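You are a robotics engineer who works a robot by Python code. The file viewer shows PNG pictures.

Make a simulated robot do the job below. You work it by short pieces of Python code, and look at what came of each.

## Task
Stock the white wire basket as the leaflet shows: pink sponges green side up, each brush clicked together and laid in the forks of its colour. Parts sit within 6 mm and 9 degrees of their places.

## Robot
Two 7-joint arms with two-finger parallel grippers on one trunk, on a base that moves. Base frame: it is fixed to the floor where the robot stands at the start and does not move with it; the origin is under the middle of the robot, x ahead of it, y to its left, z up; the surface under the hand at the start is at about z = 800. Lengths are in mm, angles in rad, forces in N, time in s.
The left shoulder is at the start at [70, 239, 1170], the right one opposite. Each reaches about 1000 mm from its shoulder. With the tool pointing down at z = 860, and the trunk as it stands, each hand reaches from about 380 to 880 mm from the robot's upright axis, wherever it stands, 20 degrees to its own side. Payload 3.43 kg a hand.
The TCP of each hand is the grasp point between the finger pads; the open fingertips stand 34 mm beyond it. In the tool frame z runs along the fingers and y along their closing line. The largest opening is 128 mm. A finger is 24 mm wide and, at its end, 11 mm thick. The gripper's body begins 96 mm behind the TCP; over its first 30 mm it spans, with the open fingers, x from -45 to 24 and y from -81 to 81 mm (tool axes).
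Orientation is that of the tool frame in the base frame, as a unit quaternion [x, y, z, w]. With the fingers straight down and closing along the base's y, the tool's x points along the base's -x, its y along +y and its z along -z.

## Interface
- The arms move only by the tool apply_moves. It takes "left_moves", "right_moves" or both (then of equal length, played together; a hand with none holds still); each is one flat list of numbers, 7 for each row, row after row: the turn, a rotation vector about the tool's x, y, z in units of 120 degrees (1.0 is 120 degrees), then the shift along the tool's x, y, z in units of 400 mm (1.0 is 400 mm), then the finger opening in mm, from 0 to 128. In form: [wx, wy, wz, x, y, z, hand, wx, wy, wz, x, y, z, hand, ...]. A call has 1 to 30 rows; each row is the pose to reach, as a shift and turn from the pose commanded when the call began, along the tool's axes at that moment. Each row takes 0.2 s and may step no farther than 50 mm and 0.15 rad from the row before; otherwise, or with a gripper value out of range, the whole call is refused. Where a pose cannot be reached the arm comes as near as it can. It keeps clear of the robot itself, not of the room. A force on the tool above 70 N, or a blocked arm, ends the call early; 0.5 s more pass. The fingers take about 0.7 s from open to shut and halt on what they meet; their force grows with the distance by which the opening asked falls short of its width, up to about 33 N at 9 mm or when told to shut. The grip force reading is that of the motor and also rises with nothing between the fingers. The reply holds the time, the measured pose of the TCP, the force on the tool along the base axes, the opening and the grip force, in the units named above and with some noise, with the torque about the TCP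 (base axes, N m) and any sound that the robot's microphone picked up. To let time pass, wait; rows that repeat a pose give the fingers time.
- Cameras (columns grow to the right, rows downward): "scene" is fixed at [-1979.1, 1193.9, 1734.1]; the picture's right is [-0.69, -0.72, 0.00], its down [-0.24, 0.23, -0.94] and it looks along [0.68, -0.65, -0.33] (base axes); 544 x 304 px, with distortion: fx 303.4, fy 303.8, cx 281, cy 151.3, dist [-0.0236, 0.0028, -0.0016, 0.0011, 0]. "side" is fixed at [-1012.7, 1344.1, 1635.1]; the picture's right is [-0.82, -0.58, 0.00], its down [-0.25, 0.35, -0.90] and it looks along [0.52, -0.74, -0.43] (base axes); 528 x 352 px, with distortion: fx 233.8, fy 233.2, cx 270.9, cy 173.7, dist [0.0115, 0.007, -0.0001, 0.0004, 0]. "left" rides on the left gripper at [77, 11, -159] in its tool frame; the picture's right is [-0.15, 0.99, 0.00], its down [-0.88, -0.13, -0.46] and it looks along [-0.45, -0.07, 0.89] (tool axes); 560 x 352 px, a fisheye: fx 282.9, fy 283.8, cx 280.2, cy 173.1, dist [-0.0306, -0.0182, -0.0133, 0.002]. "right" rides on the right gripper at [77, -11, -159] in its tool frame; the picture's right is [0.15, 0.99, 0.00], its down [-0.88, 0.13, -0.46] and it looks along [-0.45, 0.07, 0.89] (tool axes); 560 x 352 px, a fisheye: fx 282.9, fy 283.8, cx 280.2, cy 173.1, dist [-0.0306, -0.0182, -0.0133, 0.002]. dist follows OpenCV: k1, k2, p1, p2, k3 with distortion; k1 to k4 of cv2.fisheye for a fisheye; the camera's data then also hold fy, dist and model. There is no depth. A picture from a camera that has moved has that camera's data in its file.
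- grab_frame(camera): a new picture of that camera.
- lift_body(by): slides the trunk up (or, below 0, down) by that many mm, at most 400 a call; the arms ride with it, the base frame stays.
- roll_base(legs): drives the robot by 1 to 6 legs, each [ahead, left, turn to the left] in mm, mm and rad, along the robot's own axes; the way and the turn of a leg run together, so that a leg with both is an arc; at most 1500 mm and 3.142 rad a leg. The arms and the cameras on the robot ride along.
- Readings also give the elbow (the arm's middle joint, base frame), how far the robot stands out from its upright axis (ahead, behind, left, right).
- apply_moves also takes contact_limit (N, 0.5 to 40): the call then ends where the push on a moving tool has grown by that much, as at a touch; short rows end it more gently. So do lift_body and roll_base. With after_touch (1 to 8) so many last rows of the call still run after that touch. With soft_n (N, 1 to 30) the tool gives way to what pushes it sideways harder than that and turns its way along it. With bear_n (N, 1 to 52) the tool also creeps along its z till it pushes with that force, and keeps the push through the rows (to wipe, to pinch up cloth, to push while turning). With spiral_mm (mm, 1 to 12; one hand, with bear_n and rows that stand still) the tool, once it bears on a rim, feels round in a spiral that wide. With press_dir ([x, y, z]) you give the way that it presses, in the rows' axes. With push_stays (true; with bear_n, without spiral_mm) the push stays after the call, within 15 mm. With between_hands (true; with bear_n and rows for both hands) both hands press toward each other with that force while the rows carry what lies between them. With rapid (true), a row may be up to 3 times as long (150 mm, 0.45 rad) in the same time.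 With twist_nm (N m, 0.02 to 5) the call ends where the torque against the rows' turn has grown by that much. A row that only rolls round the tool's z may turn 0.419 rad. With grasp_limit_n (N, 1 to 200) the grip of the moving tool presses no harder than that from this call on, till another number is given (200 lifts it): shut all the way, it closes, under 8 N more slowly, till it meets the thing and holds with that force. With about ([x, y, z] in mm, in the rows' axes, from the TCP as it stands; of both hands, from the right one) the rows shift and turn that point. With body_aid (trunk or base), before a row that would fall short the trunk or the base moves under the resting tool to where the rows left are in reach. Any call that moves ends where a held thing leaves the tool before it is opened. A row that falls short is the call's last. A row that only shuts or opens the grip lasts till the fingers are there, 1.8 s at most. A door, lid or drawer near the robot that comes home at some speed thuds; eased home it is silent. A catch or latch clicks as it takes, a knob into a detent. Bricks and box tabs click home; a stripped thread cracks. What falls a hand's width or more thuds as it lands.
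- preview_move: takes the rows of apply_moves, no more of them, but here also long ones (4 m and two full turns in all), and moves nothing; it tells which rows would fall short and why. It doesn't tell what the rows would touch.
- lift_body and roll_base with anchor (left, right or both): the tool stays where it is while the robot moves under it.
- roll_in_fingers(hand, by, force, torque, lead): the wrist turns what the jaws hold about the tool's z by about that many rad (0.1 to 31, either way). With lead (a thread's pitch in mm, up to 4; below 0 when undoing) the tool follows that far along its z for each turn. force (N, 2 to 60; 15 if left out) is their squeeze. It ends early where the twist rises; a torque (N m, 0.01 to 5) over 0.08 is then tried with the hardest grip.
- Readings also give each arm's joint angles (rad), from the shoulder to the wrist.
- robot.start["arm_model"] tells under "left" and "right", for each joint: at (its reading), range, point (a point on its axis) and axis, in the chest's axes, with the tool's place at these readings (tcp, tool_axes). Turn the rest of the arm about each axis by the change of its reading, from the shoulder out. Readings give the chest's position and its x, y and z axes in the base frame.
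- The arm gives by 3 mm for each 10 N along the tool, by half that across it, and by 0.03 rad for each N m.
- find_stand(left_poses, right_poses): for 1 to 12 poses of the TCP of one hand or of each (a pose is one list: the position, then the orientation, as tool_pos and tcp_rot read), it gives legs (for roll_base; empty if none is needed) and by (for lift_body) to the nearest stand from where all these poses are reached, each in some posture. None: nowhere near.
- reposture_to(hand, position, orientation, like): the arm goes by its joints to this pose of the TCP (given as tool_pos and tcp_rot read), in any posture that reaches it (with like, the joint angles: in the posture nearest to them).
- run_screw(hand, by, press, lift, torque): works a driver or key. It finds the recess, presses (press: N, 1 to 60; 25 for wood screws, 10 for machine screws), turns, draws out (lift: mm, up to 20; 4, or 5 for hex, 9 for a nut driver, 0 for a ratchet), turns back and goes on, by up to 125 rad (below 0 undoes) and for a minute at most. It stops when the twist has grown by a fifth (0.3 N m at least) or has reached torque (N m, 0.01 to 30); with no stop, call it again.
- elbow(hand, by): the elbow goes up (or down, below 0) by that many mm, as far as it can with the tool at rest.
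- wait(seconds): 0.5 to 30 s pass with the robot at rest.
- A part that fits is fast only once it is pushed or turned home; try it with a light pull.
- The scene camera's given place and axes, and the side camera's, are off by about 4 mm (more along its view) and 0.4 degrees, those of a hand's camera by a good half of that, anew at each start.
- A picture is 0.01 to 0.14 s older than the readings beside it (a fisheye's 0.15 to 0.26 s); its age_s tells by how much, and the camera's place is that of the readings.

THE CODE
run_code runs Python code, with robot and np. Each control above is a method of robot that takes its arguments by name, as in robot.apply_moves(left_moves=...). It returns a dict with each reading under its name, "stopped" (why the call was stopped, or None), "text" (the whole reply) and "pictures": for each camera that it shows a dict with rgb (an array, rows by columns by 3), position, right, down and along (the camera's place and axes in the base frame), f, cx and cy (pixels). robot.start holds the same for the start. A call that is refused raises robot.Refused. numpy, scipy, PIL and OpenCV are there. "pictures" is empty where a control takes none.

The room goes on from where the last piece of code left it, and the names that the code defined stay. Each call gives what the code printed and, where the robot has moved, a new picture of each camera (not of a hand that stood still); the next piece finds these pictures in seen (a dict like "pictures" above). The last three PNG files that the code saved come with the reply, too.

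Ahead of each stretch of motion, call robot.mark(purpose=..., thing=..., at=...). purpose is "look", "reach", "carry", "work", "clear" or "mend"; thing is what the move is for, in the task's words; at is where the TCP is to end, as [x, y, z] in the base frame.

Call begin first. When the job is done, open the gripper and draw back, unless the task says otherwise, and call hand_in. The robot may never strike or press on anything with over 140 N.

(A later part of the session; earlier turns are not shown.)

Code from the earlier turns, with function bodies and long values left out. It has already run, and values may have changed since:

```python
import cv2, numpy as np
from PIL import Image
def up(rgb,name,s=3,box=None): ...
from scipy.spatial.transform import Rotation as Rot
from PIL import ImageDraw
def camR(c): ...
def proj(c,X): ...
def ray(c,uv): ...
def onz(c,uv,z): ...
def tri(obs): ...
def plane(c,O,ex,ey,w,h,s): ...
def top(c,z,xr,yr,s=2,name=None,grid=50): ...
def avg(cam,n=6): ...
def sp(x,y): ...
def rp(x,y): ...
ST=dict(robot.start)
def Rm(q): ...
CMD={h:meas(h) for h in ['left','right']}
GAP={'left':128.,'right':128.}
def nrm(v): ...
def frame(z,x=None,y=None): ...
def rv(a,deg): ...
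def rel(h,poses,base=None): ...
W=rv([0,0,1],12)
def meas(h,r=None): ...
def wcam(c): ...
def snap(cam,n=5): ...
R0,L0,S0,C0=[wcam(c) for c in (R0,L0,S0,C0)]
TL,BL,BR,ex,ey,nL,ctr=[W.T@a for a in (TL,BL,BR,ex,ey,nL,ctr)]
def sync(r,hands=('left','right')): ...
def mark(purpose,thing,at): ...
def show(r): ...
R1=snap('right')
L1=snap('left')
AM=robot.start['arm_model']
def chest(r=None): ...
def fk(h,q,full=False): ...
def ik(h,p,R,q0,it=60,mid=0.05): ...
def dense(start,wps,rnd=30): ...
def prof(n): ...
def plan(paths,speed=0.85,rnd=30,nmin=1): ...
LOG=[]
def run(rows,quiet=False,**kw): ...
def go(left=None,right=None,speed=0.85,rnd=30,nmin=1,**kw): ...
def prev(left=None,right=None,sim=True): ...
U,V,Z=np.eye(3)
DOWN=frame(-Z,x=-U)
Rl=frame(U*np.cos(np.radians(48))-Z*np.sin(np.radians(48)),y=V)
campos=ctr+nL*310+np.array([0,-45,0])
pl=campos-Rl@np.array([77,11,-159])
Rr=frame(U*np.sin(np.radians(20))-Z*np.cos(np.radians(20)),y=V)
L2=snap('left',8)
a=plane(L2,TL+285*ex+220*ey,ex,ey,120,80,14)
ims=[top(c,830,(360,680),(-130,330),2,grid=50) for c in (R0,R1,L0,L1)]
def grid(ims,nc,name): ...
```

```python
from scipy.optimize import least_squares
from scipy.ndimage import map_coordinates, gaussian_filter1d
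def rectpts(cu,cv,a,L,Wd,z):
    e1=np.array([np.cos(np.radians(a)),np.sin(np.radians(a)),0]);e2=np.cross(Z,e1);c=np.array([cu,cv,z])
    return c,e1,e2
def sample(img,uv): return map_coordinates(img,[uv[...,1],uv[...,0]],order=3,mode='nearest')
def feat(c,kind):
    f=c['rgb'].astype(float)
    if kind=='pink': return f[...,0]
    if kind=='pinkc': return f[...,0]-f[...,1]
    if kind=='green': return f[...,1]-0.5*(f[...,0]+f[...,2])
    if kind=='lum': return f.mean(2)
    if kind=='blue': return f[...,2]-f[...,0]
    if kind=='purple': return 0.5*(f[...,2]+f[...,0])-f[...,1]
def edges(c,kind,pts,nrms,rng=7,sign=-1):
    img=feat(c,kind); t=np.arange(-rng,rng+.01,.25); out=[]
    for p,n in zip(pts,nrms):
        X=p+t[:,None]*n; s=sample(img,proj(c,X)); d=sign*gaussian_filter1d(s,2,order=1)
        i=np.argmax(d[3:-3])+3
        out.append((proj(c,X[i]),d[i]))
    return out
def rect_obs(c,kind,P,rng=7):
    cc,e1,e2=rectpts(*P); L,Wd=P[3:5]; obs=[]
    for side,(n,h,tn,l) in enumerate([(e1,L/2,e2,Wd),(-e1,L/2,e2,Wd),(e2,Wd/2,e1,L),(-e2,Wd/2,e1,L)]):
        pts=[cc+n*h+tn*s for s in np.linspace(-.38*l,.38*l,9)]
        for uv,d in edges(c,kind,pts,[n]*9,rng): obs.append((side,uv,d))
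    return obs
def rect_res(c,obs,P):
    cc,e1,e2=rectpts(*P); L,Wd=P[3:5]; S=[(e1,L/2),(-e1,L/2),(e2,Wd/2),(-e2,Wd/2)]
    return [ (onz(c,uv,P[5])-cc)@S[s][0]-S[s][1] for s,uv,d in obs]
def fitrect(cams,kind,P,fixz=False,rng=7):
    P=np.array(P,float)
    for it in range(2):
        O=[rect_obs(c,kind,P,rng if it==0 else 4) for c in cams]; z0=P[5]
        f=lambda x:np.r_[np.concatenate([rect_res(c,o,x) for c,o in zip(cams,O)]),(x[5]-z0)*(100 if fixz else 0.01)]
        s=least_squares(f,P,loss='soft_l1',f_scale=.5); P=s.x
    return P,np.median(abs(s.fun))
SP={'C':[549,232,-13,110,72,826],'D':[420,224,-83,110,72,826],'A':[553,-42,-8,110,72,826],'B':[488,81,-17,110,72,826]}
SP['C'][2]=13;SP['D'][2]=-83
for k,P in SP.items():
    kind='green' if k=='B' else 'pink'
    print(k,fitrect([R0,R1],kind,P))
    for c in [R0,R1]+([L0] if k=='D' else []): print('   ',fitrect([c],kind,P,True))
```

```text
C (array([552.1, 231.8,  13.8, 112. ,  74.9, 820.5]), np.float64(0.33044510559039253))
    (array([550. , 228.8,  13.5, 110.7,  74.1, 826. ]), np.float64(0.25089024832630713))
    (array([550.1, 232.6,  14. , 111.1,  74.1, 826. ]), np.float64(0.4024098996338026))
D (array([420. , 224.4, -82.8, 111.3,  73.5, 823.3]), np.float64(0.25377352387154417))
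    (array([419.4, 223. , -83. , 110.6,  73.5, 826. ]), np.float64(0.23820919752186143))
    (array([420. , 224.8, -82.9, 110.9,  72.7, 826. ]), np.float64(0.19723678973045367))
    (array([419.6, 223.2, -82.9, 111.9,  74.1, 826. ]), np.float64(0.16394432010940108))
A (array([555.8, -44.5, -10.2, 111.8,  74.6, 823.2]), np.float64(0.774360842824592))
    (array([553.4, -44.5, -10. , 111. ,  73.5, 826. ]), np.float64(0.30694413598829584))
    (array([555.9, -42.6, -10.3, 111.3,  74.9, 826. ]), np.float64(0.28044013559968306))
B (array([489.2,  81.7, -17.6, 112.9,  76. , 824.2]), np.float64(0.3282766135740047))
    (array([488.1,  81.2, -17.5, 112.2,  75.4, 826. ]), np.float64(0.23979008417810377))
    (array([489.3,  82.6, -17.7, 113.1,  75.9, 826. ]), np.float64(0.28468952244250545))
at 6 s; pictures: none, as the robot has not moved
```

```python
def yaw(deg,R=None): return rv(Z,deg)@(DOWN if R is None else R)
def sim(h,wps,q=None,start=None,verbose=True):
    q=np.array(ST[h+'_joint angles'] if q is None else q); s=start or (*CMD[h],GAP[h])
    lim=np.array(AM[h]['range']); tot=0
    for w in wps:
        w=(np.array(w[0],float),w[1],w[2] if len(w)>2 else 0)
        B,c=dense(s,[w],0); n=max(1,int(np.ceil(c[-1]))); worst=0; mz=9999; mm=9; mx=0
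        for t in np.arange(1,n+1)/n:
            x=B[min(np.searchsorted(c,t*c[-1]),len(B)-1)]
            q0=q; q,e,er,el=ik(h,x[:3],Rm(x[3:7]),q,12); worst=max(worst,e+er); mz=min(mz,el[2]); mx=max(mx,abs(q-q0).max())
            mm=min(mm,np.minimum(q-lim[:,0],lim[:,1]-q).min())
        if verbose: print(h,w[0],np.round(q,2).tolist(),'err %.1f'%worst,'margin %.2f'%mm,'maxstep %.2f'%mx,'elbow',el)
        s=w
    return q
HO=np.array([520,260,1010.])
RH=frame(V,x=-U); LH=frame(-V,x=Z); LP=frame(-Z,x=-V)
print('left, camera up')
sim('left',[(HO+[0,140,0],LH),(HO+[0,63,0],LH),([563,684,960],LP),([563,684,857],LP),([563,684,960],LP),(HO+[0,140,0],LH),([563,588,960],LP),([563,588,857],LP),(HO+[0,140,0],LH),([563,492,857],LP)])
print('left, camera to robot')
LH2=frame(-V,x=-U)
sim('left',[(HO+[0,140,0],LH2),(HO+[0,63,0],LH2),([563,684,960],DOWN),([563,684,857],DOWN),(HO+[0,140,0],LH2)])
print('right')
sim('right',[([551,231,940],yaw(14)),([551,231,839],yaw(14)),([551,231,940],yaw(14)),(HO,RH),([420,224,940],yaw(-83)),([420,224,839],yaw(-83)),(HO,RH),([555,-44,839],yaw(-10)),(HO,RH),([489,82,850],yaw(72)),([563,396,860],yaw(90))])
sim('right',[([551,231,940],yaw(14)),(HO,RH),([420,224,940],yaw(97)),([420,224,839],yaw(97)),(HO,RH)])
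```

```text
left, camera up
left [ 520.  400. 1010.] [-1.13, 2.01, 1.26, 2.06, 2.84, -0.58, 1.05] err 239.1 margin 0.02 maxstep 0.18 elbow [ 269.3  890.4 1249.8]
left [ 520.  323. 1010.] [-1.13, 2.08, 1.54, 2.35, 2.84, -0.23, 1.08] err 375.5 margin 0.02 maxstep 0.18 elbow [ 289.   874.6 1268.8]
left [563. 684. 960.] [-0.75, 2.35, 0.37, 1.85, 2.04, -0.97, 2.14] err 240.4 margin 0.02 maxstep 0.26 elbow [ 306.8  812.5 1375.4]
left [563. 684. 857.] [-0.96, 2.36, 0.38, 1.83, 1.9, -0.79, 2.22] err 0.0 margin 0.19 maxstep 0.07 elbow [ 347.9  809.8 1321.6]
left [563. 684. 960.] [-0.77, 2.31, 0.43, 1.85, 2.0, -1.01, 2.16] err 0.0 margin 0.23 maxstep 0.07 elbow [ 304.1  822.2 1364. ]
left [ 520.  400. 1010.] [-1.13, 2.01, 1.26, 2.06, 2.84, -0.58, 1.05] err 239.1 margin 0.02 maxstep 0.16 elbow [ 269.2  890.4 1249.8]
left [563. 588. 960.] [-0.8, 2.51, 0.46, 1.93, 2.06, -0.9, 2.35] err 179.0 margin 0.02 maxstep 0.17 elbow [ 348.4  757.8 1394.6]
left [563. 588. 857.] [-1.02, 2.5, 0.49, 1.91, 1.84, -0.78, 2.48] err 0.0 margin 0.07 maxstep 0.08 elbow [ 390.2  760.  1327.3]
left [ 520.  400. 1010.] [-1.13, 2.01, 1.26, 2.06, 2.84, -0.58, 1.05] err 239.1 margin 0.02 maxstep 0.21 elbow [ 269.2  890.4 1249.8]
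left [563. 492. 857.] [-1.13, 2.55, 0.73, 1.93, 1.74, -0.89, 2.73] err 195.3 margin 0.02 maxstep 0.25 elbow [ 416.7  737.9 1302.8]
left, camera to robot
left [ 520.  400. 1010.] [-1.13, 2.01, 1.26, 2.06, 2.84, -0.58, -0.53] err 238.9 margin 0.02 maxstep 0.40 elbow [ 269.3  890.3 1249.8]
left [ 520.  323. 1010.] [-1.13, 2.08, 1.54, 2.35, 2.84, -0.23, -0.49] err 375.6 margin 0.02 maxstep 0.18 elbow [ 288.9  874.6 1268.8]
left [563. 684. 960.] [-0.75, 2.34, 0.39, 1.85, 2.03, -0.98, 0.58] err 240.5 margin 0.02 maxstep 0.26 elbow [ 305.7  816.2 1371.3]
left [563. 684. 857.] [-0.97, 2.34, 0.4, 1.83, 1.88, -0.81, 0.66] err 0.0 margin 0.18 maxstep 0.07 elbow [ 345.7  814.1 1317.2]
left [ 520.  400. 1010.] [-1.13, 2.01, 1.26, 2.06, 2.84, -0.58, -0.53] err 239.1 margin 0.02 maxstep 0.19 elbow [ 269.2  890.4 1249.8]
right
right [551. 231. 940.] [1.6, 0.4, -1.59, 1.86, -1.55, 1.56, -1.93] err 0.0 margin 0.14 maxstep 0.12 elbow [ 479.4  -99.5 1178.6]
right [551. 231. 839.] [1.48, 0.39, -1.71, 1.82, -1.7, 1.43, -1.94] err 0.0 margin 0.49 maxstep 0.05 elbow [ 478.7  -95.3 1126.3]
right [551. 231. 940.] [1.64, 0.4, -1.64, 1.86, -1.52, 1.51, -1.93] err 0.0 margin 0.50 maxstep 0.06 elbow [ 478.9  -98.9 1194.2]
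right [ 520.  260. 1010.] [0.73, 0.73, -0.87, 2.0, -0.91, 0.66, -2.67] err 0.0 margin 0.33 maxstep 0.14 elbow [ 311.1 -230.2  932.2]
right [420. 224. 940.] [1.53, 0.42, -1.5, 2.26, -1.57, 1.64, 0.14] err 0.0 margin 0.05 maxstep 0.51 elbow [ 476.  -108.7 1153.1]
right [420. 224. 839.] [1.41, 0.42, -1.69, 2.23, -1.8, 1.52, 0.12] err 0.0 margin 0.26 maxstep 0.08 elbow [ 470.3 -109.4 1100.7]
right [ 520.  260. 1010.] [1.71, 0.75, -2.24, 2.0, -2.27, -0.63, -1.12] err 0.0 margin 0.07 maxstep 0.36 elbow [ 403.4 -235.2 1193.2]
right [555. -44. 839.] [2.54, 0.18, -2.55, 2.35, -2.84, -0.22, -0.37] err 456.4 margin 0.02 maxstep 0.25 elbow [ 336.3  -23.7 1502. ]
right [ 520.  260. 1010.] [1.59, 0.8, -2.07, 2.0, -2.45, -0.55, -0.96] err 421.4 margin 0.02 maxstep 0.14 elbow [ 390.9 -250.6 1159.1]
right [489.  82. 850.] [2.41, -0.05, -2.55, 2.34, -2.84, -0.08, -1.49] err 295.5 margin 0.02 maxstep 0.15 elbow [ 376.9   74.8 1469.3]
right [563. 396. 860.] [2.27, -0.38, -2.55, 1.49, -2.84, -0.67, -1.07] err 266.6 margin 0.02 maxstep 0.15 elbow [ 389.   212.9 1400. ]
right [551. 231. 940.] [1.6, 0.4, -1.59, 1.86, -1.55, 1.56, -1.93] err 0.0 margin 0.14 maxstep 0.12 elbow [ 479.4  -99.5 1178.6]
right [ 520.  260. 1010.] [0.71, 0.72, -0.84, 2.0, -0.94, 0.68, -2.65] err 0.0 margin 0.35 maxstep 0.14 elbow [ 309.1 -226.6  926.3]
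right [420. 224. 940.] [1.43, 0.41, -1.4, 2.26, -1.59, 1.74, -2.98] err 1.3 margin 0.02 maxstep 0.14 elbow [ 474.6 -104.7 1118.5]
right [420. 224. 839.] [1.44, 0.42, -1.72, 2.23, -1.79, 1.48, -2.98] err 1.9 margin 0.02 maxstep 0.11 elbow [ 472.6 -107.9 1112.1]
right [ 520.  260. 1010.] [0.57, 0.59, -0.59, 2.0, -1.15, 0.86, -2.49] err 5.7 margin 0.02 maxstep 0.14 elbow [ 291.5 -184.1  872.9]
at 6 s; pictures: none, as the robot has not moved
```

```python
qL=np.array(ST['left_joint angles'])
for qs in ([0.8,0.7,0.9,2.0,0.9,-0.7,1.1],[1.5,0.7,1.6,2.0,0.2,-0.7,1.1],[0.3,0.5,0.4,2.0,1.3,-0.7,1.1],[0.8,0.7,0.9,2.0,-2.2,0.7,-2.0]):
    q,e,er,el=ik('left',HO+[0,140,0],LH,qs,80); print(np.round(q,2).tolist(),round(e,1),round(er,1),el)
    print('   ',[fk('left',qL+(q-qL)*t)[0].round().tolist() for t in np.linspace(0,1,7)])
q,e,er,el=ik('left',HO+[0,140,0],LH,[0.8,0.7,0.9,2.0,0.9,-0.7,1.1],80)
qq=sim('left',[(HO+[0,63,0],LH),([563,684,960],LP),([563,684,857],LP),([563,684,960],LP),(HO+[0,140,0],LH),([563,588,960],LP),([563,588,857],LP),(HO+[0,140,0],LH),([563,492,857],LP)],q=q,start=(HO+[0,140,0],LH,128))
q,e,er,el=ik('left',HO+[0,140,0],LH2,[0.8,0.7,0.9,2.0,0.9,-0.7,1.1],80)
qq=sim('left',[(HO+[0,63,0],LH2),([563,684,960],DOWN),([563,684,857],DOWN),(HO+[0,140,0],LH2)],q=q,start=(HO+[0,140,0],LH2,128))
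```

```text
[0.38, 0.32, 0.04, 1.95, 1.89, -1.49, 2.32] 0.0 0.0 [252.8 654.2 803.6]
    [[691.0, 495.0, 1019.0], [662.0, 697.0, 1066.0], [586.0, 812.0, 1038.0], [529.0, 817.0, 964.0], [518.0, 721.0, 907.0], [530.0, 565.0, 919.0], [520.0, 400.0, 1010.0]]
[0.39, 0.19, 0.17, 1.95, -1.34, 1.65, -0.77] 0.0 0.0 [263.1 601.3 792.9]
    [[691.0, 495.0, 1019.0], [718.0, 597.0, 1160.0], [656.0, 680.0, 1236.0], [573.0, 708.0, 1217.0], [521.0, 662.0, 1135.0], [512.0, 551.0, 1051.0], [520.0, 400.0, 1010.0]]
[0.38, 0.49, -0.12, 1.95, 2.0, -1.29, 2.24] 0.0 0.0 [245.6 715.2 829.1]
    [[691.0, 495.0, 1019.0], [661.0, 688.0, 1058.0], [590.0, 796.0, 1030.0], [536.0, 799.0, 963.0], [523.0, 709.0, 912.0], [532.0, 560.0, 924.0], [520.0, 400.0, 1010.0]]
[0.38, 0.32, 0.05, 1.95, -1.26, 1.5, -0.82] 0.0 0.0 [253.2 651.4 802.8]
    [[691.0, 495.0, 1019.0], [719.0, 599.0, 1148.0], [666.0, 680.0, 1216.0], [592.0, 705.0, 1200.0], [540.0, 658.0, 1128.0], [522.0, 548.0, 1051.0], [520.0, 400.0, 1010.0]]
left [ 520.  323. 1010.] [0.4, 0.25, -0.1, 2.0, 1.76, -1.37, 2.36] err 0.0 margin 0.52 maxstep 0.07 elbow [263.9 619.1 797.7]
left [563. 684. 960.] [1.17, 1.04, -0.93, 1.85, 1.45, -1.89, 2.3] err 0.0 margin 0.11 maxstep 0.12 elbow [ 301.9  872.4 1092.9]
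left [563. 684. 857.] [1.07, 1.06, -1.09, 1.83, 1.35, -1.66, 2.27] err 0.0 margin 0.20 maxstep 0.09 elbow [ 286.1  876.6 1070.3]
left [563. 684. 960.] [1.3, 1.08, -1.13, 1.85, 1.5, -1.8, 2.31] err 0.0 margin 0.21 maxstep 0.08 elbow [ 297.7  880.  1121.8]
left [ 520.  400. 1010.] [0.62, 0.91, -0.72, 1.95, 2.47, -0.84, 1.85] err 0.0 margin 0.30 maxstep 0.11 elbow [257.2 842.  957. ]
left [563. 588. 960.] [1.45, 0.95, -1.33, 1.93, 1.55, -1.73, 2.55] err 0.0 margin 0.28 maxstep 0.11 elbow [ 349.5  844.9 1143.4]
left [563. 588. 857.] [1.33, 0.95, -1.45, 1.91, 1.41, -1.55, 2.53] err 0.0 margin 0.34 maxstep 0.07 elbow [ 343.5  844.8 1106.3]
left [ 520.  400. 1010.] [0.67, 0.94, -0.8, 1.95, 2.54, -0.81, 1.78] err 0.0 margin 0.32 maxstep 0.12 elbow [260.6 849.7 972.6]
left [563. 492. 857.] [1.36, 0.76, -1.49, 1.93, 1.4, -1.56, 2.73] err 0.0 margin 0.27 maxstep 0.13 elbow [ 399.8  788.  1101.8]
left [ 520.  323. 1010.] [0.4, 0.31, -0.16, 2.0, 1.79, -1.3, 0.77] err 0.0 margin 0.52 maxstep 0.07 elbow [264.1 640.8 804.5]
left [563. 684. 960.] [1.17, 1.04, -0.93, 1.85, 1.45, -1.89, 0.73] err 0.0 margin 0.11 maxstep 0.12 elbow [ 301.7  872.6 1093.3]
left [563. 684. 857.] [1.08, 1.07, -1.1, 1.83, 1.35, -1.66, 0.7] err 0.0 margin 0.20 maxstep 0.09 elbow [ 286.1  877.  1071.6]
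left [ 520.  400. 1010.] [0.56, 0.86, -0.6, 1.95, 2.38, -0.89, 0.36] err 0.0 margin 0.42 maxstep 0.12 elbow [252.6 828.8 934.5]
at 6 s; pictures: none, as the robot has not moved
```

```python
RH=frame(V,x=-U+Z); LH=frame(-V,x=U+Z)
HO=np.array([520,250,1010.])
qn,e,er,el=ik('left',HO+[0,140,0],LH,[1.1,0.9,-1.35,1.95,-0.3,0.65,-0.8],40,mid=0); print(np.round(qn,2).tolist(),round(e,1),round(er,1),el)
for t in np.linspace(0,1,9):
    P_,R_,pts,ax=fk('left',qL+(qn-qL)*t,True); print(P_.round(),R_[:,2].round(1),'elbow',pts[3].round(),'wrist',pts[5].round())
qq=sim('left',[(HO+[0,63,0],LH),([563,684,960],LP),([563,684,857],LP),([563,684,960],LP),(HO+[0,140,0],LH),([563,588,960],LP),([563,588,857],LP),(HO+[0,140,0],LH),([563,492,857],LP)],q=qn,start=(HO+[0,140,0],LH,128))
sim('right',[([551,231,940],yaw(14)),([551,231,839],yaw(14)),([551,231,940],yaw(14)),(HO,RH),([420,224,940],yaw(-83)),([420,224,839],yaw(-83)),(HO,RH),([555,-44,839],yaw(-10)),(HO,RH),([489,82,850],yaw(-108)),([563,396,860],yaw(-90))])
```

```text
[1.0, 1.03, -1.27, 1.96, -0.24, 0.68, -0.9] 0.0 0.0 [ 286.8  868.4 1045.2]
[ 691.  495. 1019.] [ 0.7 -0.  -0.7] elbow [ 381.  747. 1360.] wrist [ 532.  495. 1193.]
[ 708.  619. 1085.] [ 0.8  0.  -0.6] elbow [ 295.  815. 1385.] wrist [ 522.  617. 1229.]
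[ 690.  719. 1121.] [ 0.9 -0.  -0.5] elbow [ 210.  871. 1371.] wrist [ 485.  725. 1239.]
[ 657.  777. 1118.] [ 0.9 -0.1 -0.4] elbow [ 142.  912. 1322.] wrist [ 443.  804. 1213.]
[ 632.  780. 1087.] [ 0.9 -0.3 -0.3] elbow [ 104.  937. 1250.] wrist [ 416.  843. 1159.]
[ 618.  725. 1049.] [ 0.9 -0.5 -0.2] elbow [ 104.  945. 1170.] wrist [ 416.  839. 1095.]
[ 606.  625. 1024.] [ 0.7 -0.7 -0.1] elbow [ 141.  935. 1100.] wrist [ 443.  795. 1041.]
[ 577.  503. 1015.] [ 0.4 -0.9  0. ] elbow [ 206.  909. 1055.] wrist [ 483.  719. 1011.]
[ 520.  390. 1010.] [-0. -1.  0.] elbow [ 287.  868. 1045.] wrist [ 520.  626. 1010.]
left [ 520.  313. 1010.] [1.05, 0.89, -1.33, 2.0, -0.31, 0.5, -0.84] err 0.0 margin 0.51 maxstep 0.09 elbow [ 332.9  829.9 1030.6]
left [563. 684. 960.] [1.76, 1.11, -1.75, 1.85, -1.49, 1.54, -0.84] err 0.0 margin 0.47 maxstep 0.13 elbow [ 291.3  885.2 1204.5]
left [563. 684. 857.] [1.58, 1.1, -1.79, 1.83, -1.62, 1.36, -0.83] err 0.0 margin 0.53 maxstep 0.06 elbow [ 298.7  882.4 1164.6]
left [563. 684. 960.] [1.74, 1.11, -1.72, 1.85, -1.5, 1.55, -0.84] err 0.0 margin 0.46 maxstep 0.07 elbow [ 291.5  885.5 1200.6]
left [ 520.  390. 1010.] [1.05, 1.04, -1.33, 1.96, -0.19, 0.67, -0.95] err 0.0 margin 0.49 maxstep 0.12 elbow [ 289.8  869.7 1054.7]
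left [563. 588. 960.] [1.77, 0.95, -1.76, 1.93, -1.48, 1.5, -0.6] err 0.0 margin 0.51 maxstep 0.12 elbow [ 345.3  846.  1216.3]
left [563. 588. 857.] [1.59, 0.94, -1.81, 1.91, -1.63, 1.35, -0.59] err 0.0 margin 0.56 maxstep 0.06 elbow [ 353.3  842.6 1167.4]
left [ 520.  390. 1010.] [0.99, 1.03, -1.25, 1.96, -0.26, 0.68, -0.89] err 0.0 margin 0.55 maxstep 0.13 elbow [ 285.9  867.9 1042.3]
left [563. 492. 857.] [1.6, 0.75, -1.83, 1.93, -1.63, 1.34, -0.38] err 0.0 margin 0.59 maxstep 0.12 elbow [ 410.4  783.3 1171.9]
right [551. 231. 940.] [1.6, 0.4, -1.59, 1.86, -1.55, 1.56, -1.93] err 0.0 margin 0.14 maxstep 0.12 elbow [ 479.4  -99.5 1178.6]
right [551. 231. 839.] [1.48, 0.39, -1.71, 1.82, -1.7, 1.43, -1.94] err 0.0 margin 0.49 maxstep 0.05 elbow [ 478.7  -95.3 1126.3]
right [551. 231. 940.] [1.64, 0.4, -1.64, 1.86, -1.52, 1.51, -1.93] err 0.0 margin 0.50 maxstep 0.06 elbow [ 478.9  -98.9 1194.2]
right [ 520.  250. 1010.] [0.83, 0.81, -1.02, 2.0, -0.72, 0.59, -2.05] err 0.0 margin 0.52 maxstep 0.10 elbow [ 316.7 -252.8  967.3]
right [420. 224. 940.] [1.85, 0.39, -1.86, 2.26, -1.48, 1.27, 0.12] err 0.0 margin 0.15 maxstep 0.41 elbow [ 466.9  -96.5 1273.1]
right [420. 224. 839.] [1.65, 0.36, -1.96, 2.23, -1.73, 1.24, 0.18] err 0.0 margin 0.26 maxstep 0.09 elbow [ 482.7  -87.8 1189.9]
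right [ 520.  250. 1010.] [0.85, 0.81, -1.04, 2.0, -0.7, 0.58, -2.06] err 0.0 margin 0.17 maxstep 0.43 elbow [ 318.1 -254.4  971.3]
right [555. -44. 839.] [1.36, 0.97, -1.55, 1.92, -1.73, 1.47, -2.01] err 0.0 margin 0.53 maxstep 0.12 elbow [ 334.9 -297.9 1112.9]
right [ 520.  250. 1010.] [0.84, 0.81, -1.03, 2.0, -0.71, 0.58, -2.06] err 0.0 margin 0.52 maxstep 0.12 elbow [ 317.7 -254.   970.1]
right [489.  82. 850.] [1.65, 0.75, -1.92, 2.16, -1.69, 1.29, 0.16] err 0.0 margin 0.22 maxstep 0.37 elbow [ 406.9 -231.6 1182.5]
right [563. 396. 860.] [1.57, -0.0, -1.77, 1.48, -1.55, 1.37, -0.09] err 0.0 margin 0.40 maxstep 0.14 elbow [ 500.6   70.1 1161.2]
at 6 s; pictures: none, as the robot has not moved
```

```python
def segd(P,a,b):
    t=np.clip((P-a)@(b-a)/((b-a)@(b-a)),0,1); return np.linalg.norm(P-a-t*(b-a))
WL=HO+[0,150,0]
qn,e,er,el=ik('left',WL,LH,[1.1,0.9,-1.35,1.95,-0.3,0.65,-0.8],40,mid=0)
for p0 in ([600,600,1080],[580,660,1080],[580,720,1060],[560,760,1060],[620,700,1050]):
  for R_ in (Rl,frame(U*.35-Z,y=V)):
    q0=sim('left',[(p0,R_)],verbose=False); p0=np.array(p0,float)
    Ps=[fk('left',q0+(qn-q0)*t)[0] for t in np.linspace(0,1,21)]
    print(p0,np.round(q0,2).tolist(),'dev %.0f'%max(segd(P_,p0,WL) for P_ in Ps),'zmin %.0f'%min(P_[2] for P_ in Ps),'umax %.0f'%max(P_[0] for P_ in Ps),'len %.0f'%np.linalg.norm(np.diff(Ps,axis=0),axis=1).sum())
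```

```text
[ 600.  600. 1080.] [-0.62, 2.19, 0.64, 2.28, 1.12, -0.93, 1.42] dev 130 zmin 1010 umax 622 len 500
[ 600.  600. 1080.] [-0.67, 2.3, 0.7, 2.0, 1.77, -1.04, 0.95] dev 220 zmin 1010 umax 645 len 690
[ 580.  660. 1080.] [-0.48, 2.02, 0.51, 2.28, 1.16, -0.93, 1.22] dev 76 zmin 1010 umax 620 len 438
[ 580.  660. 1080.] [-0.57, 2.18, 0.61, 2.01, 1.76, -1.08, 0.82] dev 165 zmin 1010 umax 646 len 628
[ 580.  720. 1060.] [-0.37, 1.88, 0.37, 2.21, 1.18, -0.89, 1.01] dev 65 zmin 1010 umax 630 len 434
[ 580.  720. 1060.] [-0.53, 2.08, 0.51, 1.96, 1.74, -1.07, 0.68] dev 128 zmin 1010 umax 652 len 611
[ 560.  760. 1060.] [-0.16, 1.7, 0.27, 2.2, 1.23, -1.02, 0.8] dev 104 zmin 1010 umax 648 len 474
[ 560.  760. 1060.] [-0.43, 1.99, 0.43, 1.95, 1.73, -1.12, 0.59] dev 107 zmin 1010 umax 658 len 605
[ 620.  700. 1050.] [-0.55, 2.02, 0.45, 2.14, 1.14, -0.79, 1.13] dev 67 zmin 1010 umax 629 len 461
[ 620.  700. 1050.] [-0.66, 2.18, 0.57, 1.86, 1.77, -1.0, 0.68] dev 163 zmin 1010 umax 650 len 667
at 6 s; pictures: none, as the robot has not moved
```

```python
pC=np.array([551.5,231.5,0])
mark('reach','pink sponge',pC+[0,0,950])
r=go(left=[([570,650,1080],Rl,128)],right=[(pC+[0,0,950],yaw(13.8),104)])
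L3=snap('left',4)
def baseq(R): return [float(a) for a in Rot.from_matrix(W@R).as_quat()]
mark('reach','pink sponge',WL)
try:
    r=robot.reposture_to(hand='left',position=[float(a) for a in W@WL],orientation=baseq(LH),like=[float(a) for a in qn])
    ST.update(r); CMD['left']=(WL.copy(),LH); show(r)
except robot.Refused as e: print('refused',e)
R2=snap('right');L4=snap('left')
top(R2,825,(360,720),(20,520),3,'r.png')
print(fitrect([R2],'pink',[552,232,13.8,111,74,824],True)); print(fitrect([R0,R1,R2],'pink',[552,232,13.8,111,74,824]))
```

```text
t 9.2 stopped None
left p [ 569.2  648.1 1080.7] err [-0.8 -1.9  0.7] roterr [ 0.   0.1 -0.2] F [-0.2 -0.5 -0.8] T [-0.02, 0.0, -0.02] gap 128.2 0.1 
   q [-0.5, 2.02, 0.56, 2.34, 1.14, -0.97, 1.27] elbow [ 190.1  894.5 1338.2]
right p [549.5 230.6 951.8] err [-2.  -0.9  1.8] roterr [ 0.  -0.2  0.1] F [-0.1  0.7 -0.1] T [-0.01, 0.0, 0.01] gap 104.0 0.1 
   q [1.59, 0.4, -1.55, 1.87, -1.55, 1.59, -1.92] elbow [ 474.   -98.9 1181.3]
  > left joints allow a turn about the tool's z of: [4.887, -1.745]
  > right joints allow a turn about the tool's z of: [4.887, -1.047]
t 14.0 stopped None
left p [ 518.7  399.9 1010.8] err [-1.3 -0.1  0.8] roterr [-0.   0.1  0. ] F [ 0.1 -0.6  0. ] T [0.02, 0.01, 0.0] gap 128.2 0.1 
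   q [1.0, 1.05, -1.26, 1.96, -0.24, 0.7, -0.91] elbow [ 277.7  871.9 1047.8]
right p [549.5 230.6 951.8] err [-2.  -0.9  1.8] roterr [ 0.  -0.2  0.1] F [ 0.8 -0.7 -0.7] T [0.03, -0.02, 0.01] gap 104.0 0.1 
   q [1.59, 0.4, -1.55, 1.87, -1.55, 1.59, -1.92] elbow [ 474.   -98.9 1181.3]
(array([551.3, 228.9,  13.7, 112.3,  74. , 824. ]), np.float64(0.1315022280039031))
(array([551.7, 231. ,  13.8, 112.3,  74.7, 821.5]), np.float64(0.5217261817866898))
at 14 s; pictures: scene, right, left, side, r.png
```

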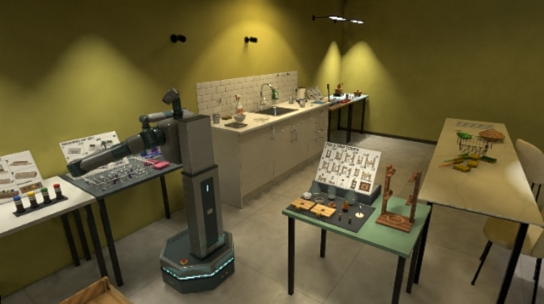

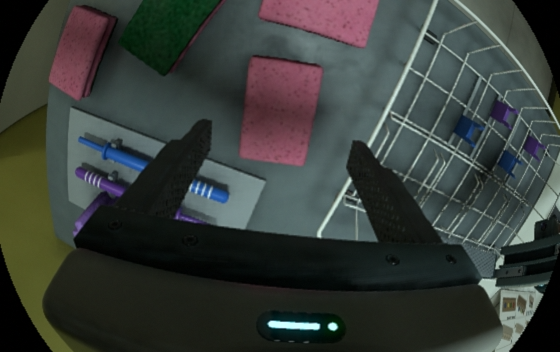

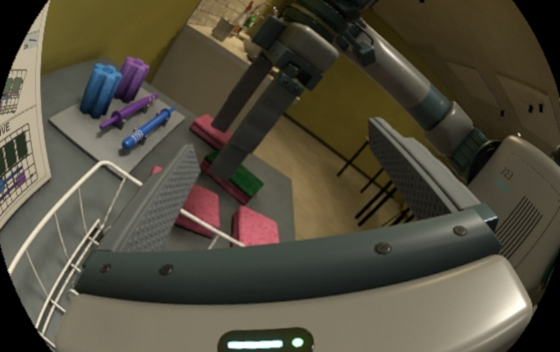

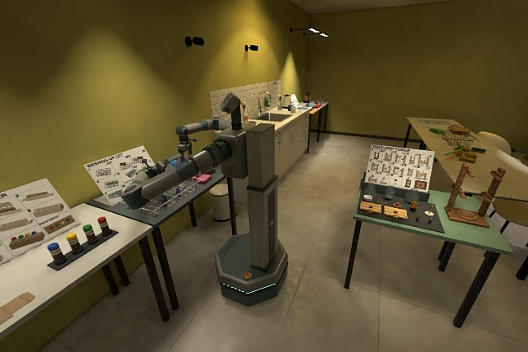

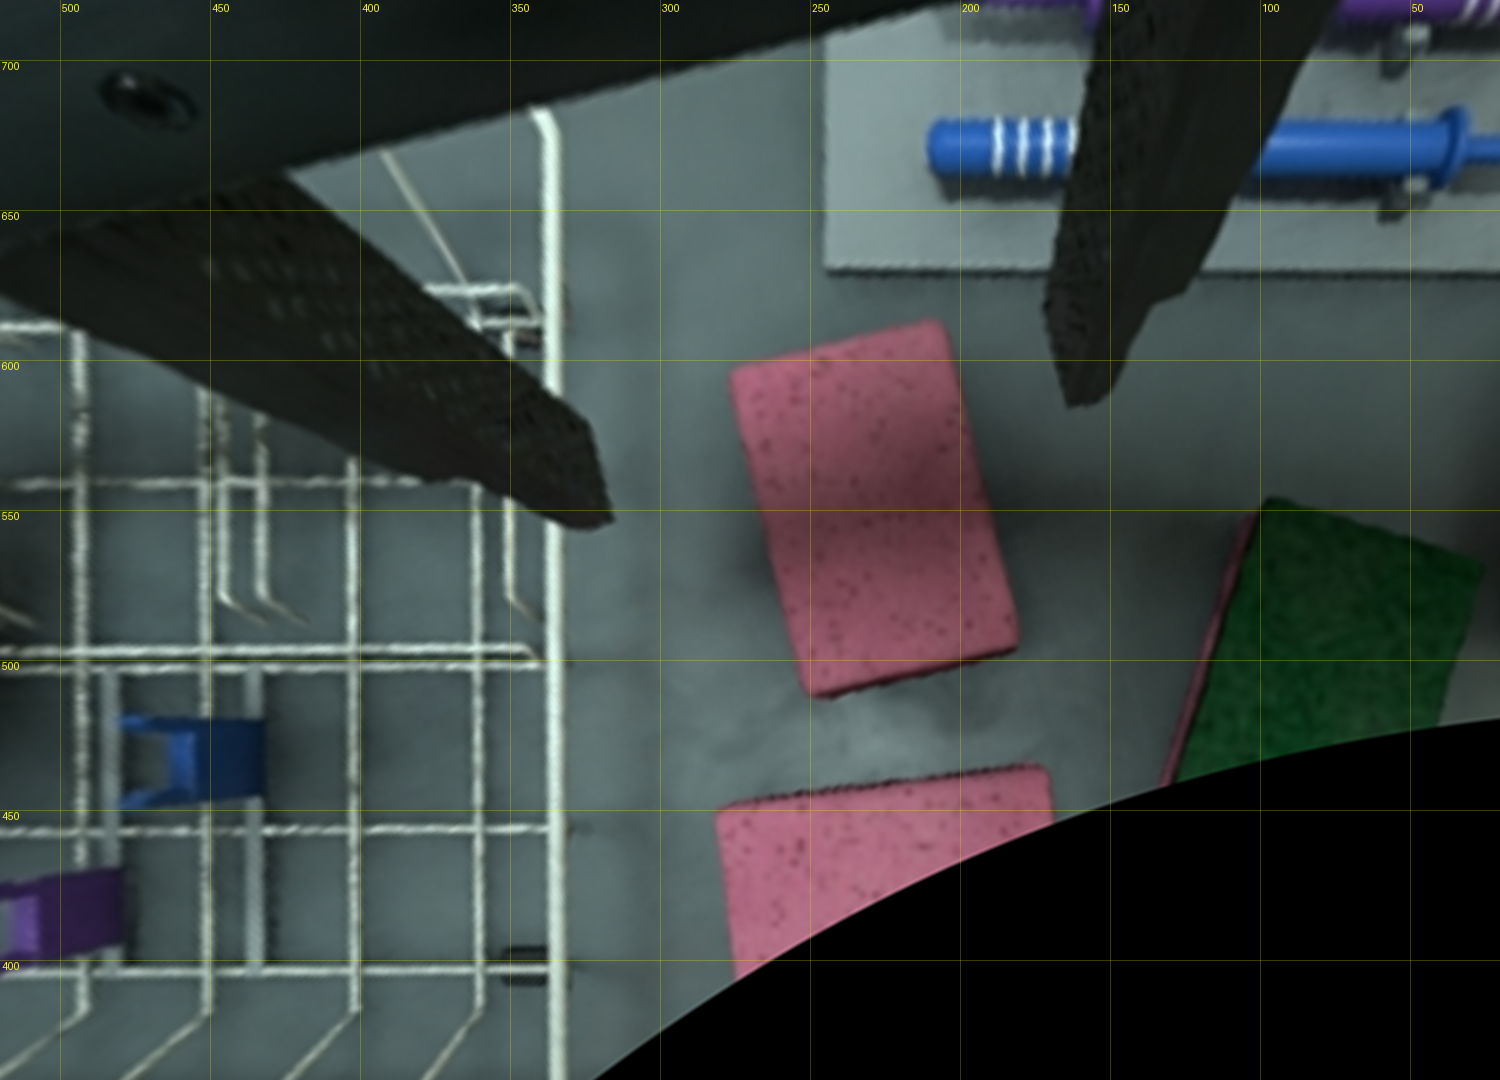

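```python
def snap(cam,n=5):
    L=[];T=[]
    for i in range(n):
        r=robot.grab_frame(camera=cam); L.append(r['pictures'][cam])
    o=dict(L[-1]); o['rgb']=np.mean([c['rgb'].astype(np.float32) for c in L],0).round().astype(np.uint8)
    for k in ['position','right','down','along']: o[k]=np.mean([c[k] for c in L],0)
    o=wcam(o); o['hand']=cam; o['gap']=ST.get(cam+'_finger_gap')
    return o
print([k for k in robot.grab_frame(camera='left').keys()])
for c,h,g in [(R0,'right',127.9),(R1,'right',127.9),(R2,'right',104),(L0,'left',128.2),(L1,'left',128.2),(L2,'left',128.2),(L3,'left',128.2),(L4,'left',128.2)]: c['hand']=h;c['gap']=g
# nominal mounts
MT={}
for h,c in (('right',R2),('left',L4)):
    p,R=meas(h); MT[h]=(R.T@(c['position']-p),R.T@camR(c)); print(h,MT[h][0],np.round(MT[h][1],4).tolist())
def toolpose(c):
    t,M=MT[c['hand']]; R=camR(c)@M.T; return c['position']-R@t,R
def overlay(c,lines,box,s,name=None,col=(255,255,0),gain=1):
    I=Image.fromarray(np.clip(c['rgb']*float(gain),0,255).astype(np.uint8)).crop(box); I=I.resize((I.width*s,I.height*s),Image.BICUBIC); D=ImageDraw.Draw(I)
    for l in lines:
        l=np.array(l,float); X=np.concatenate([np.linspace(l[i],l[i+1],12) for i in range(len(l)-1)])
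        uv=(proj(c,X)+.5-box[:2])*s
        if (uv>-3000).all(): D.line([tuple(a) for a in uv],fill=col,width=1)
    if name: I.save(name)
    return I
def fingers(c):
    p,R=toolpose(c); g=c['gap']/2; out=[]
    for s in (-1,1):
        out.append([p+R@np.array(a) for a in [(12,s*g,-40),(12,s*g,34),(-12,s*g,34),(-12,s*g,-40)]])
        out.append([p+R@np.array(a) for a in [(12,s*g,34),(12,s*(g+11),34),(12,s*(g+11),0)]])
    return out
ims=[overlay(c,fingers(c),(140,100,440,210),6,gain=1.6) for c in (R1,R2,L4)]
grid(ims,1,'g.png')
```

```text
['stopped', 'text', 'taken', 'pictures']
right [  75.7  -10.7 -160.8] [[0.1467, -0.8811, -0.4495], [0.9892, 0.1317, 0.0644], [0.0025, -0.4541, 0.891]]
left [  75.4    9.1 -159.7] [[-0.1475, -0.8799, -0.4517], [0.9891, -0.1333, -0.0635], [-0.0044, -0.4561, 0.89]]
at 14 s; pictures: g.png
```

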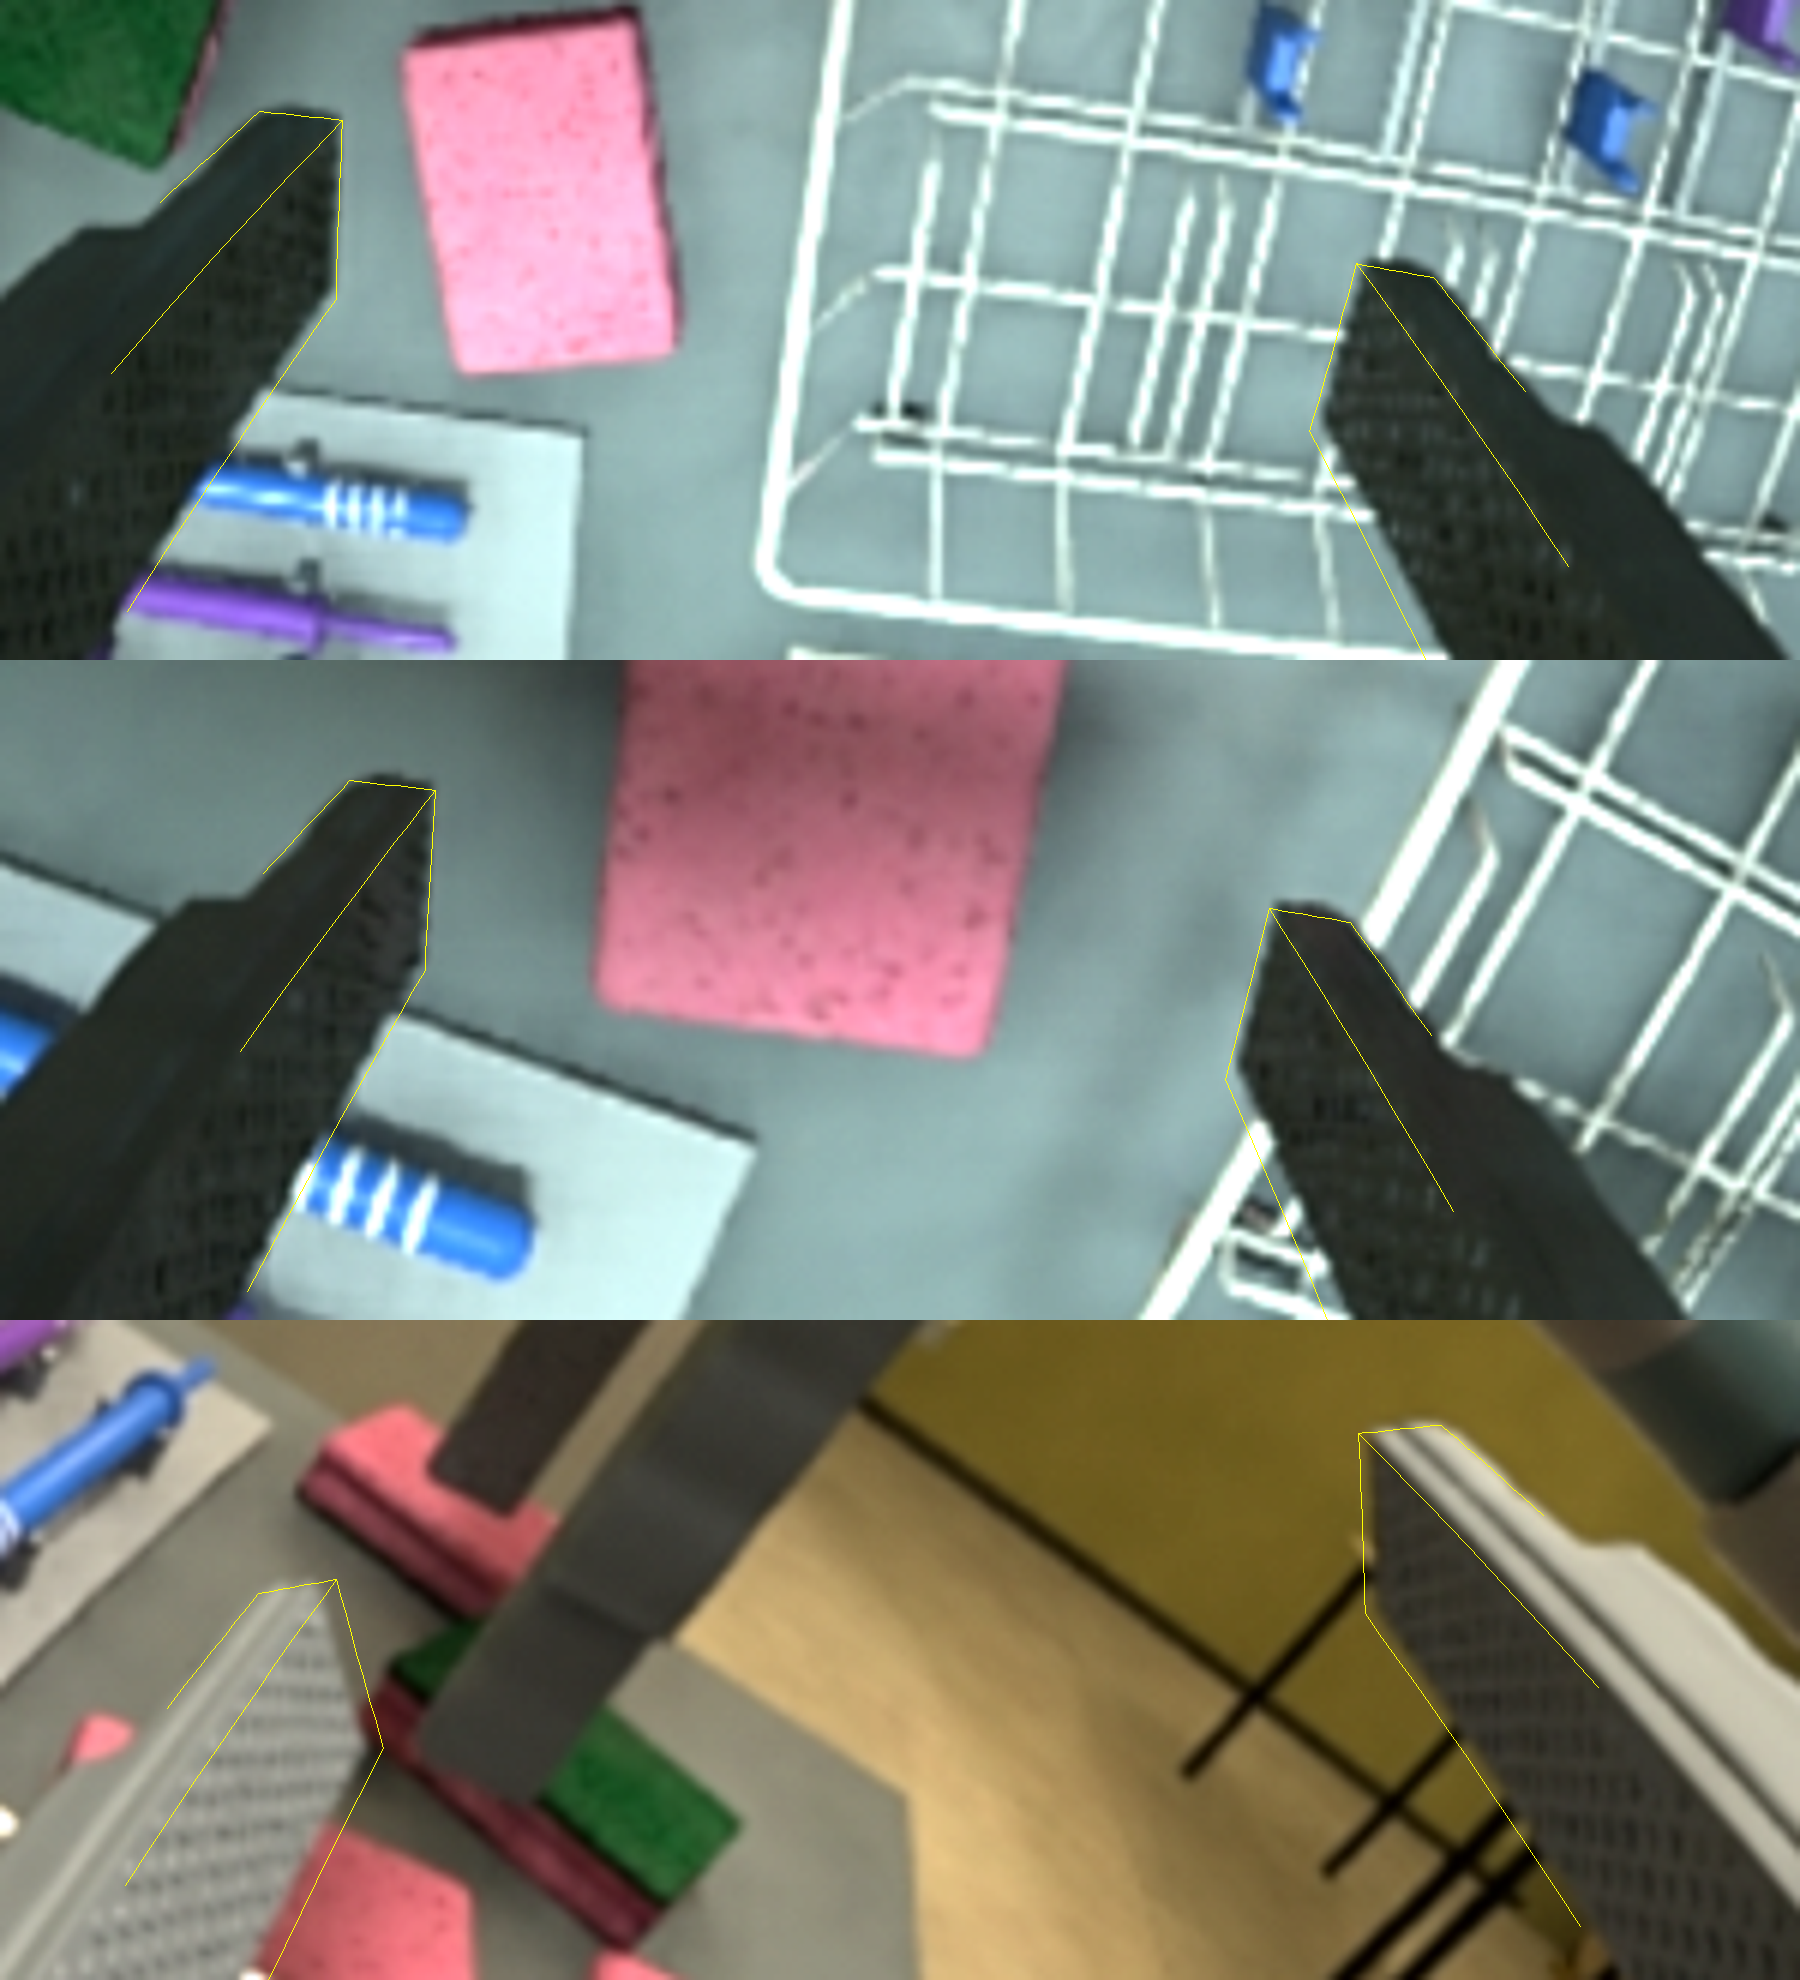

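```python
import re
def parse(text,key):
    m=re.search(re.escape(key)+r': (\[.*\])',text); return np.array(eval(m.group(1)))
for h in ('left','right'):
    for nm,rr,c in [('start',robot.start,wcam(robot.start['pictures'][h]))]:
        p,R=meas(h,rr); print(h,nm,R.T@(c['position']-p),np.round(R.T@camR(c),4)[:,2].tolist())
for t,h,c in [(LOG[0],'left',L2),(LOG[1],'left',L3),(LOG[1],'right',R2),(ST['text'],'left',L4)]:
    p=W.T@parse(t,h+'_tool_pos'); R=W.T@Rm(parse(t,h+'_tcp_rot')); print(h,R.T@(c['position']-p),np.round(R.T@camR(c),4)[:,2].tolist())
for h in ('left','right'):
    c=wcam(seen[h]); p,R=meas(h); print(h,'seen',R.T@(c['position']-p))
    for i in range(3):
        g=robot.grab_frame(camera=h); print(g['text'],g['pictures'][h]['position'],g['pictures'][h]['along'].round(4).tolist())
print(ST['text'])
```

```text
left start [  77.6   11.7 -158.3] [-0.4525, -0.0651, 0.8894]
right start [  77.4  -10.5 -160. ] [-0.4524, 0.0636, 0.8896]
left [  78.1   11.4 -157.9] [-0.4505, -0.0658, 0.8904]
left [  77.6   10.  -157.8] [-0.4524, -0.0656, 0.8894]
right [  75.7  -10.7 -160.8] [-0.4495, 0.0644, 0.891]
left [  75.4    9.1 -159.7] [-0.4517, -0.0635, 0.89]
left seen [  75.4    9.1 -159.7]
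taken [ 436.9  665.  1070.3] [-0.0839, -0.9281, -0.363]
taken [ 436.9  665.  1070.3] [-0.0839, -0.9281, -0.363]
taken [ 436.9  665.  1070.3] [-0.0839, -0.9281, -0.363]
right seen [  75.7  -10.7 -160.8]
taken [ 425.4  297.  1112.3] [0.3798, 0.2549, -0.8893]
taken [ 425.4  297.  1112.3] [0.3798, 0.2549, -0.8893]
taken [ 425.4  297.  1112.3] [0.3798, 0.2549, -0.8893]
time_s: 14.0
left_tool_pos: [424.2, 499.0, 1010.8]
left_tcp_rot: [0.678, -0.2, 0.337, 0.622]
left_force: [0.2, -0.6, 0.0]
left_ft_torque: [0.02, 0.01, 0.0]
left_finger_gap: 128.2
left_grasp_force: 0.1
left_joint angles: [0.997, 1.049, -1.26, 1.957, -0.236, 0.698, -0.909]
left_elbow: [90.4, 910.6, 1047.8]
right_tool_pos: [489.5, 339.8, 951.8]
right_tcp_rot: [-0.224, 0.975, 0.0, 0.002]
right_force: [0.9, -0.5, -0.7]
right_ft_torque: [0.03, -0.01, 0.01]
right_finger_gap: 104.0
right_grasp_force: 0.1
right_joint angles: [1.593, 0.405, -1.548, 1.871, -1.548, 1.593, -1.918]
right_elbow: [484.2, 1.8, 1181.3]
trunk travel left (down, up): [-650.0, 290.0]
robot x, y, heading: [-56.5, 277.4, 0.203]
stands out: [597.0, 299.0, 677.0, 439.0]
chest position: [-53.5, 274.4, 1170.8]
chest axes: [[0.9787, 0.2054, -0.0041], [-0.2054, 0.9787, -0.0011], [0.0038, 0.0019, 1.0]]
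at 14 s; pictures: none, as the robot has not moved
```

```python
def occl(c):
    # mask of own gripper in a hand picture
    m=np.zeros(c['rgb'].shape[:2],np.uint8); p,R=toolpose(c); g=c['gap']/2
    for s in (-1,1):
        pts=[p+R@np.array([x,s*(g+y),z]) for x in (-14,14) for (y,z) in [(-2,36),(13,36),(22,0),(30,-60),(30,-96),(-2,-96),(-2,-40)]]
        uv=proj(c,np.array(pts)); uv=uv[uv[:,0]>-900]
        cv2.fillConvexPoly(m,cv2.convexHull(uv.astype(np.int32)),1)
    if c['hand']=='right': poly=[(60,195),(150,215),(300,232),(470,238),(520,300),(520,352),(30,352)]
    else: poly=[(70,245),(260,238),(410,222),(500,198),(535,300),(535,352),(45,352)]
    cv2.fillPoly(m,[np.array(poly,np.int32)],1)
    yy,xx=np.mgrid[:352,:560]; m[np.hypot(xx-280,yy-173)>275]=1; m[:2]=1;m[-2:]=1
    return m
BP=dict(uc=503.,vc=538.,ph=0.3,zf=808.,zg=806.,zd=822.,zr=880.,d1=6.,pitch=96.,fw=22.,r0=1.,r1=120.,g0=-110.,g1=-61.,g2=-3.,g3=59.,g4=116.,m0=-150.,m1=150.,mv=222.,ud0=20.,ud1=100.)
def bk(B,u,v,z):
    a=np.radians(B['ph']); return np.array([B['uc']+u*np.cos(a)-v*np.sin(a),B['vc']+u*np.sin(a)+v*np.cos(a),z])
def wires(B):
    o=[]
    for k in (-1.5,-.5,.5,1.5):
        for s in (-1,1):
            v=k*B['pitch']+s*B['fw']; o.append((bk(B,-110,v,B['zf']),bk(B,110,v,B['zf'])))
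            v=k*B['pitch']+s*(B['pitch']/2-B['d1']); o.append((bk(B,B['ud0'],v,B['zd']),bk(B,B['ud1'],v,B['zd'])))
    for k in range(5): o.append((bk(B,B['g%d'%k],-185,B['zg']),bk(B,B['g%d'%k],185,B['zg'])))
    for k in range(2): o.append((bk(B,B['r%d'%k],-180,B['zd']),bk(B,B['r%d'%k],180,B['zd'])))
    for k in range(2): o.append((bk(B,B['m%d'%k],-200,B['zr']),bk(B,B['m%d'%k],200,B['zr'])))
    for s in (-1,1): o.append((bk(B,-130,s*B['mv'],B['zr']),bk(B,130,s*B['mv'],B['zr'])))
    return o
ims=[overlay(R1,wires(BP),(250,20,510,230),4),overlay(L0,wires(BP),(160,0,480,230),3),overlay(R2,wires(BP),(310,0,560,250),3),overlay(L1,wires(BP),(40,80,290,250),4)]
grid(ims,2,'g.png')
```

```text
at 14 s; pictures: none, as the robot has not moved
```

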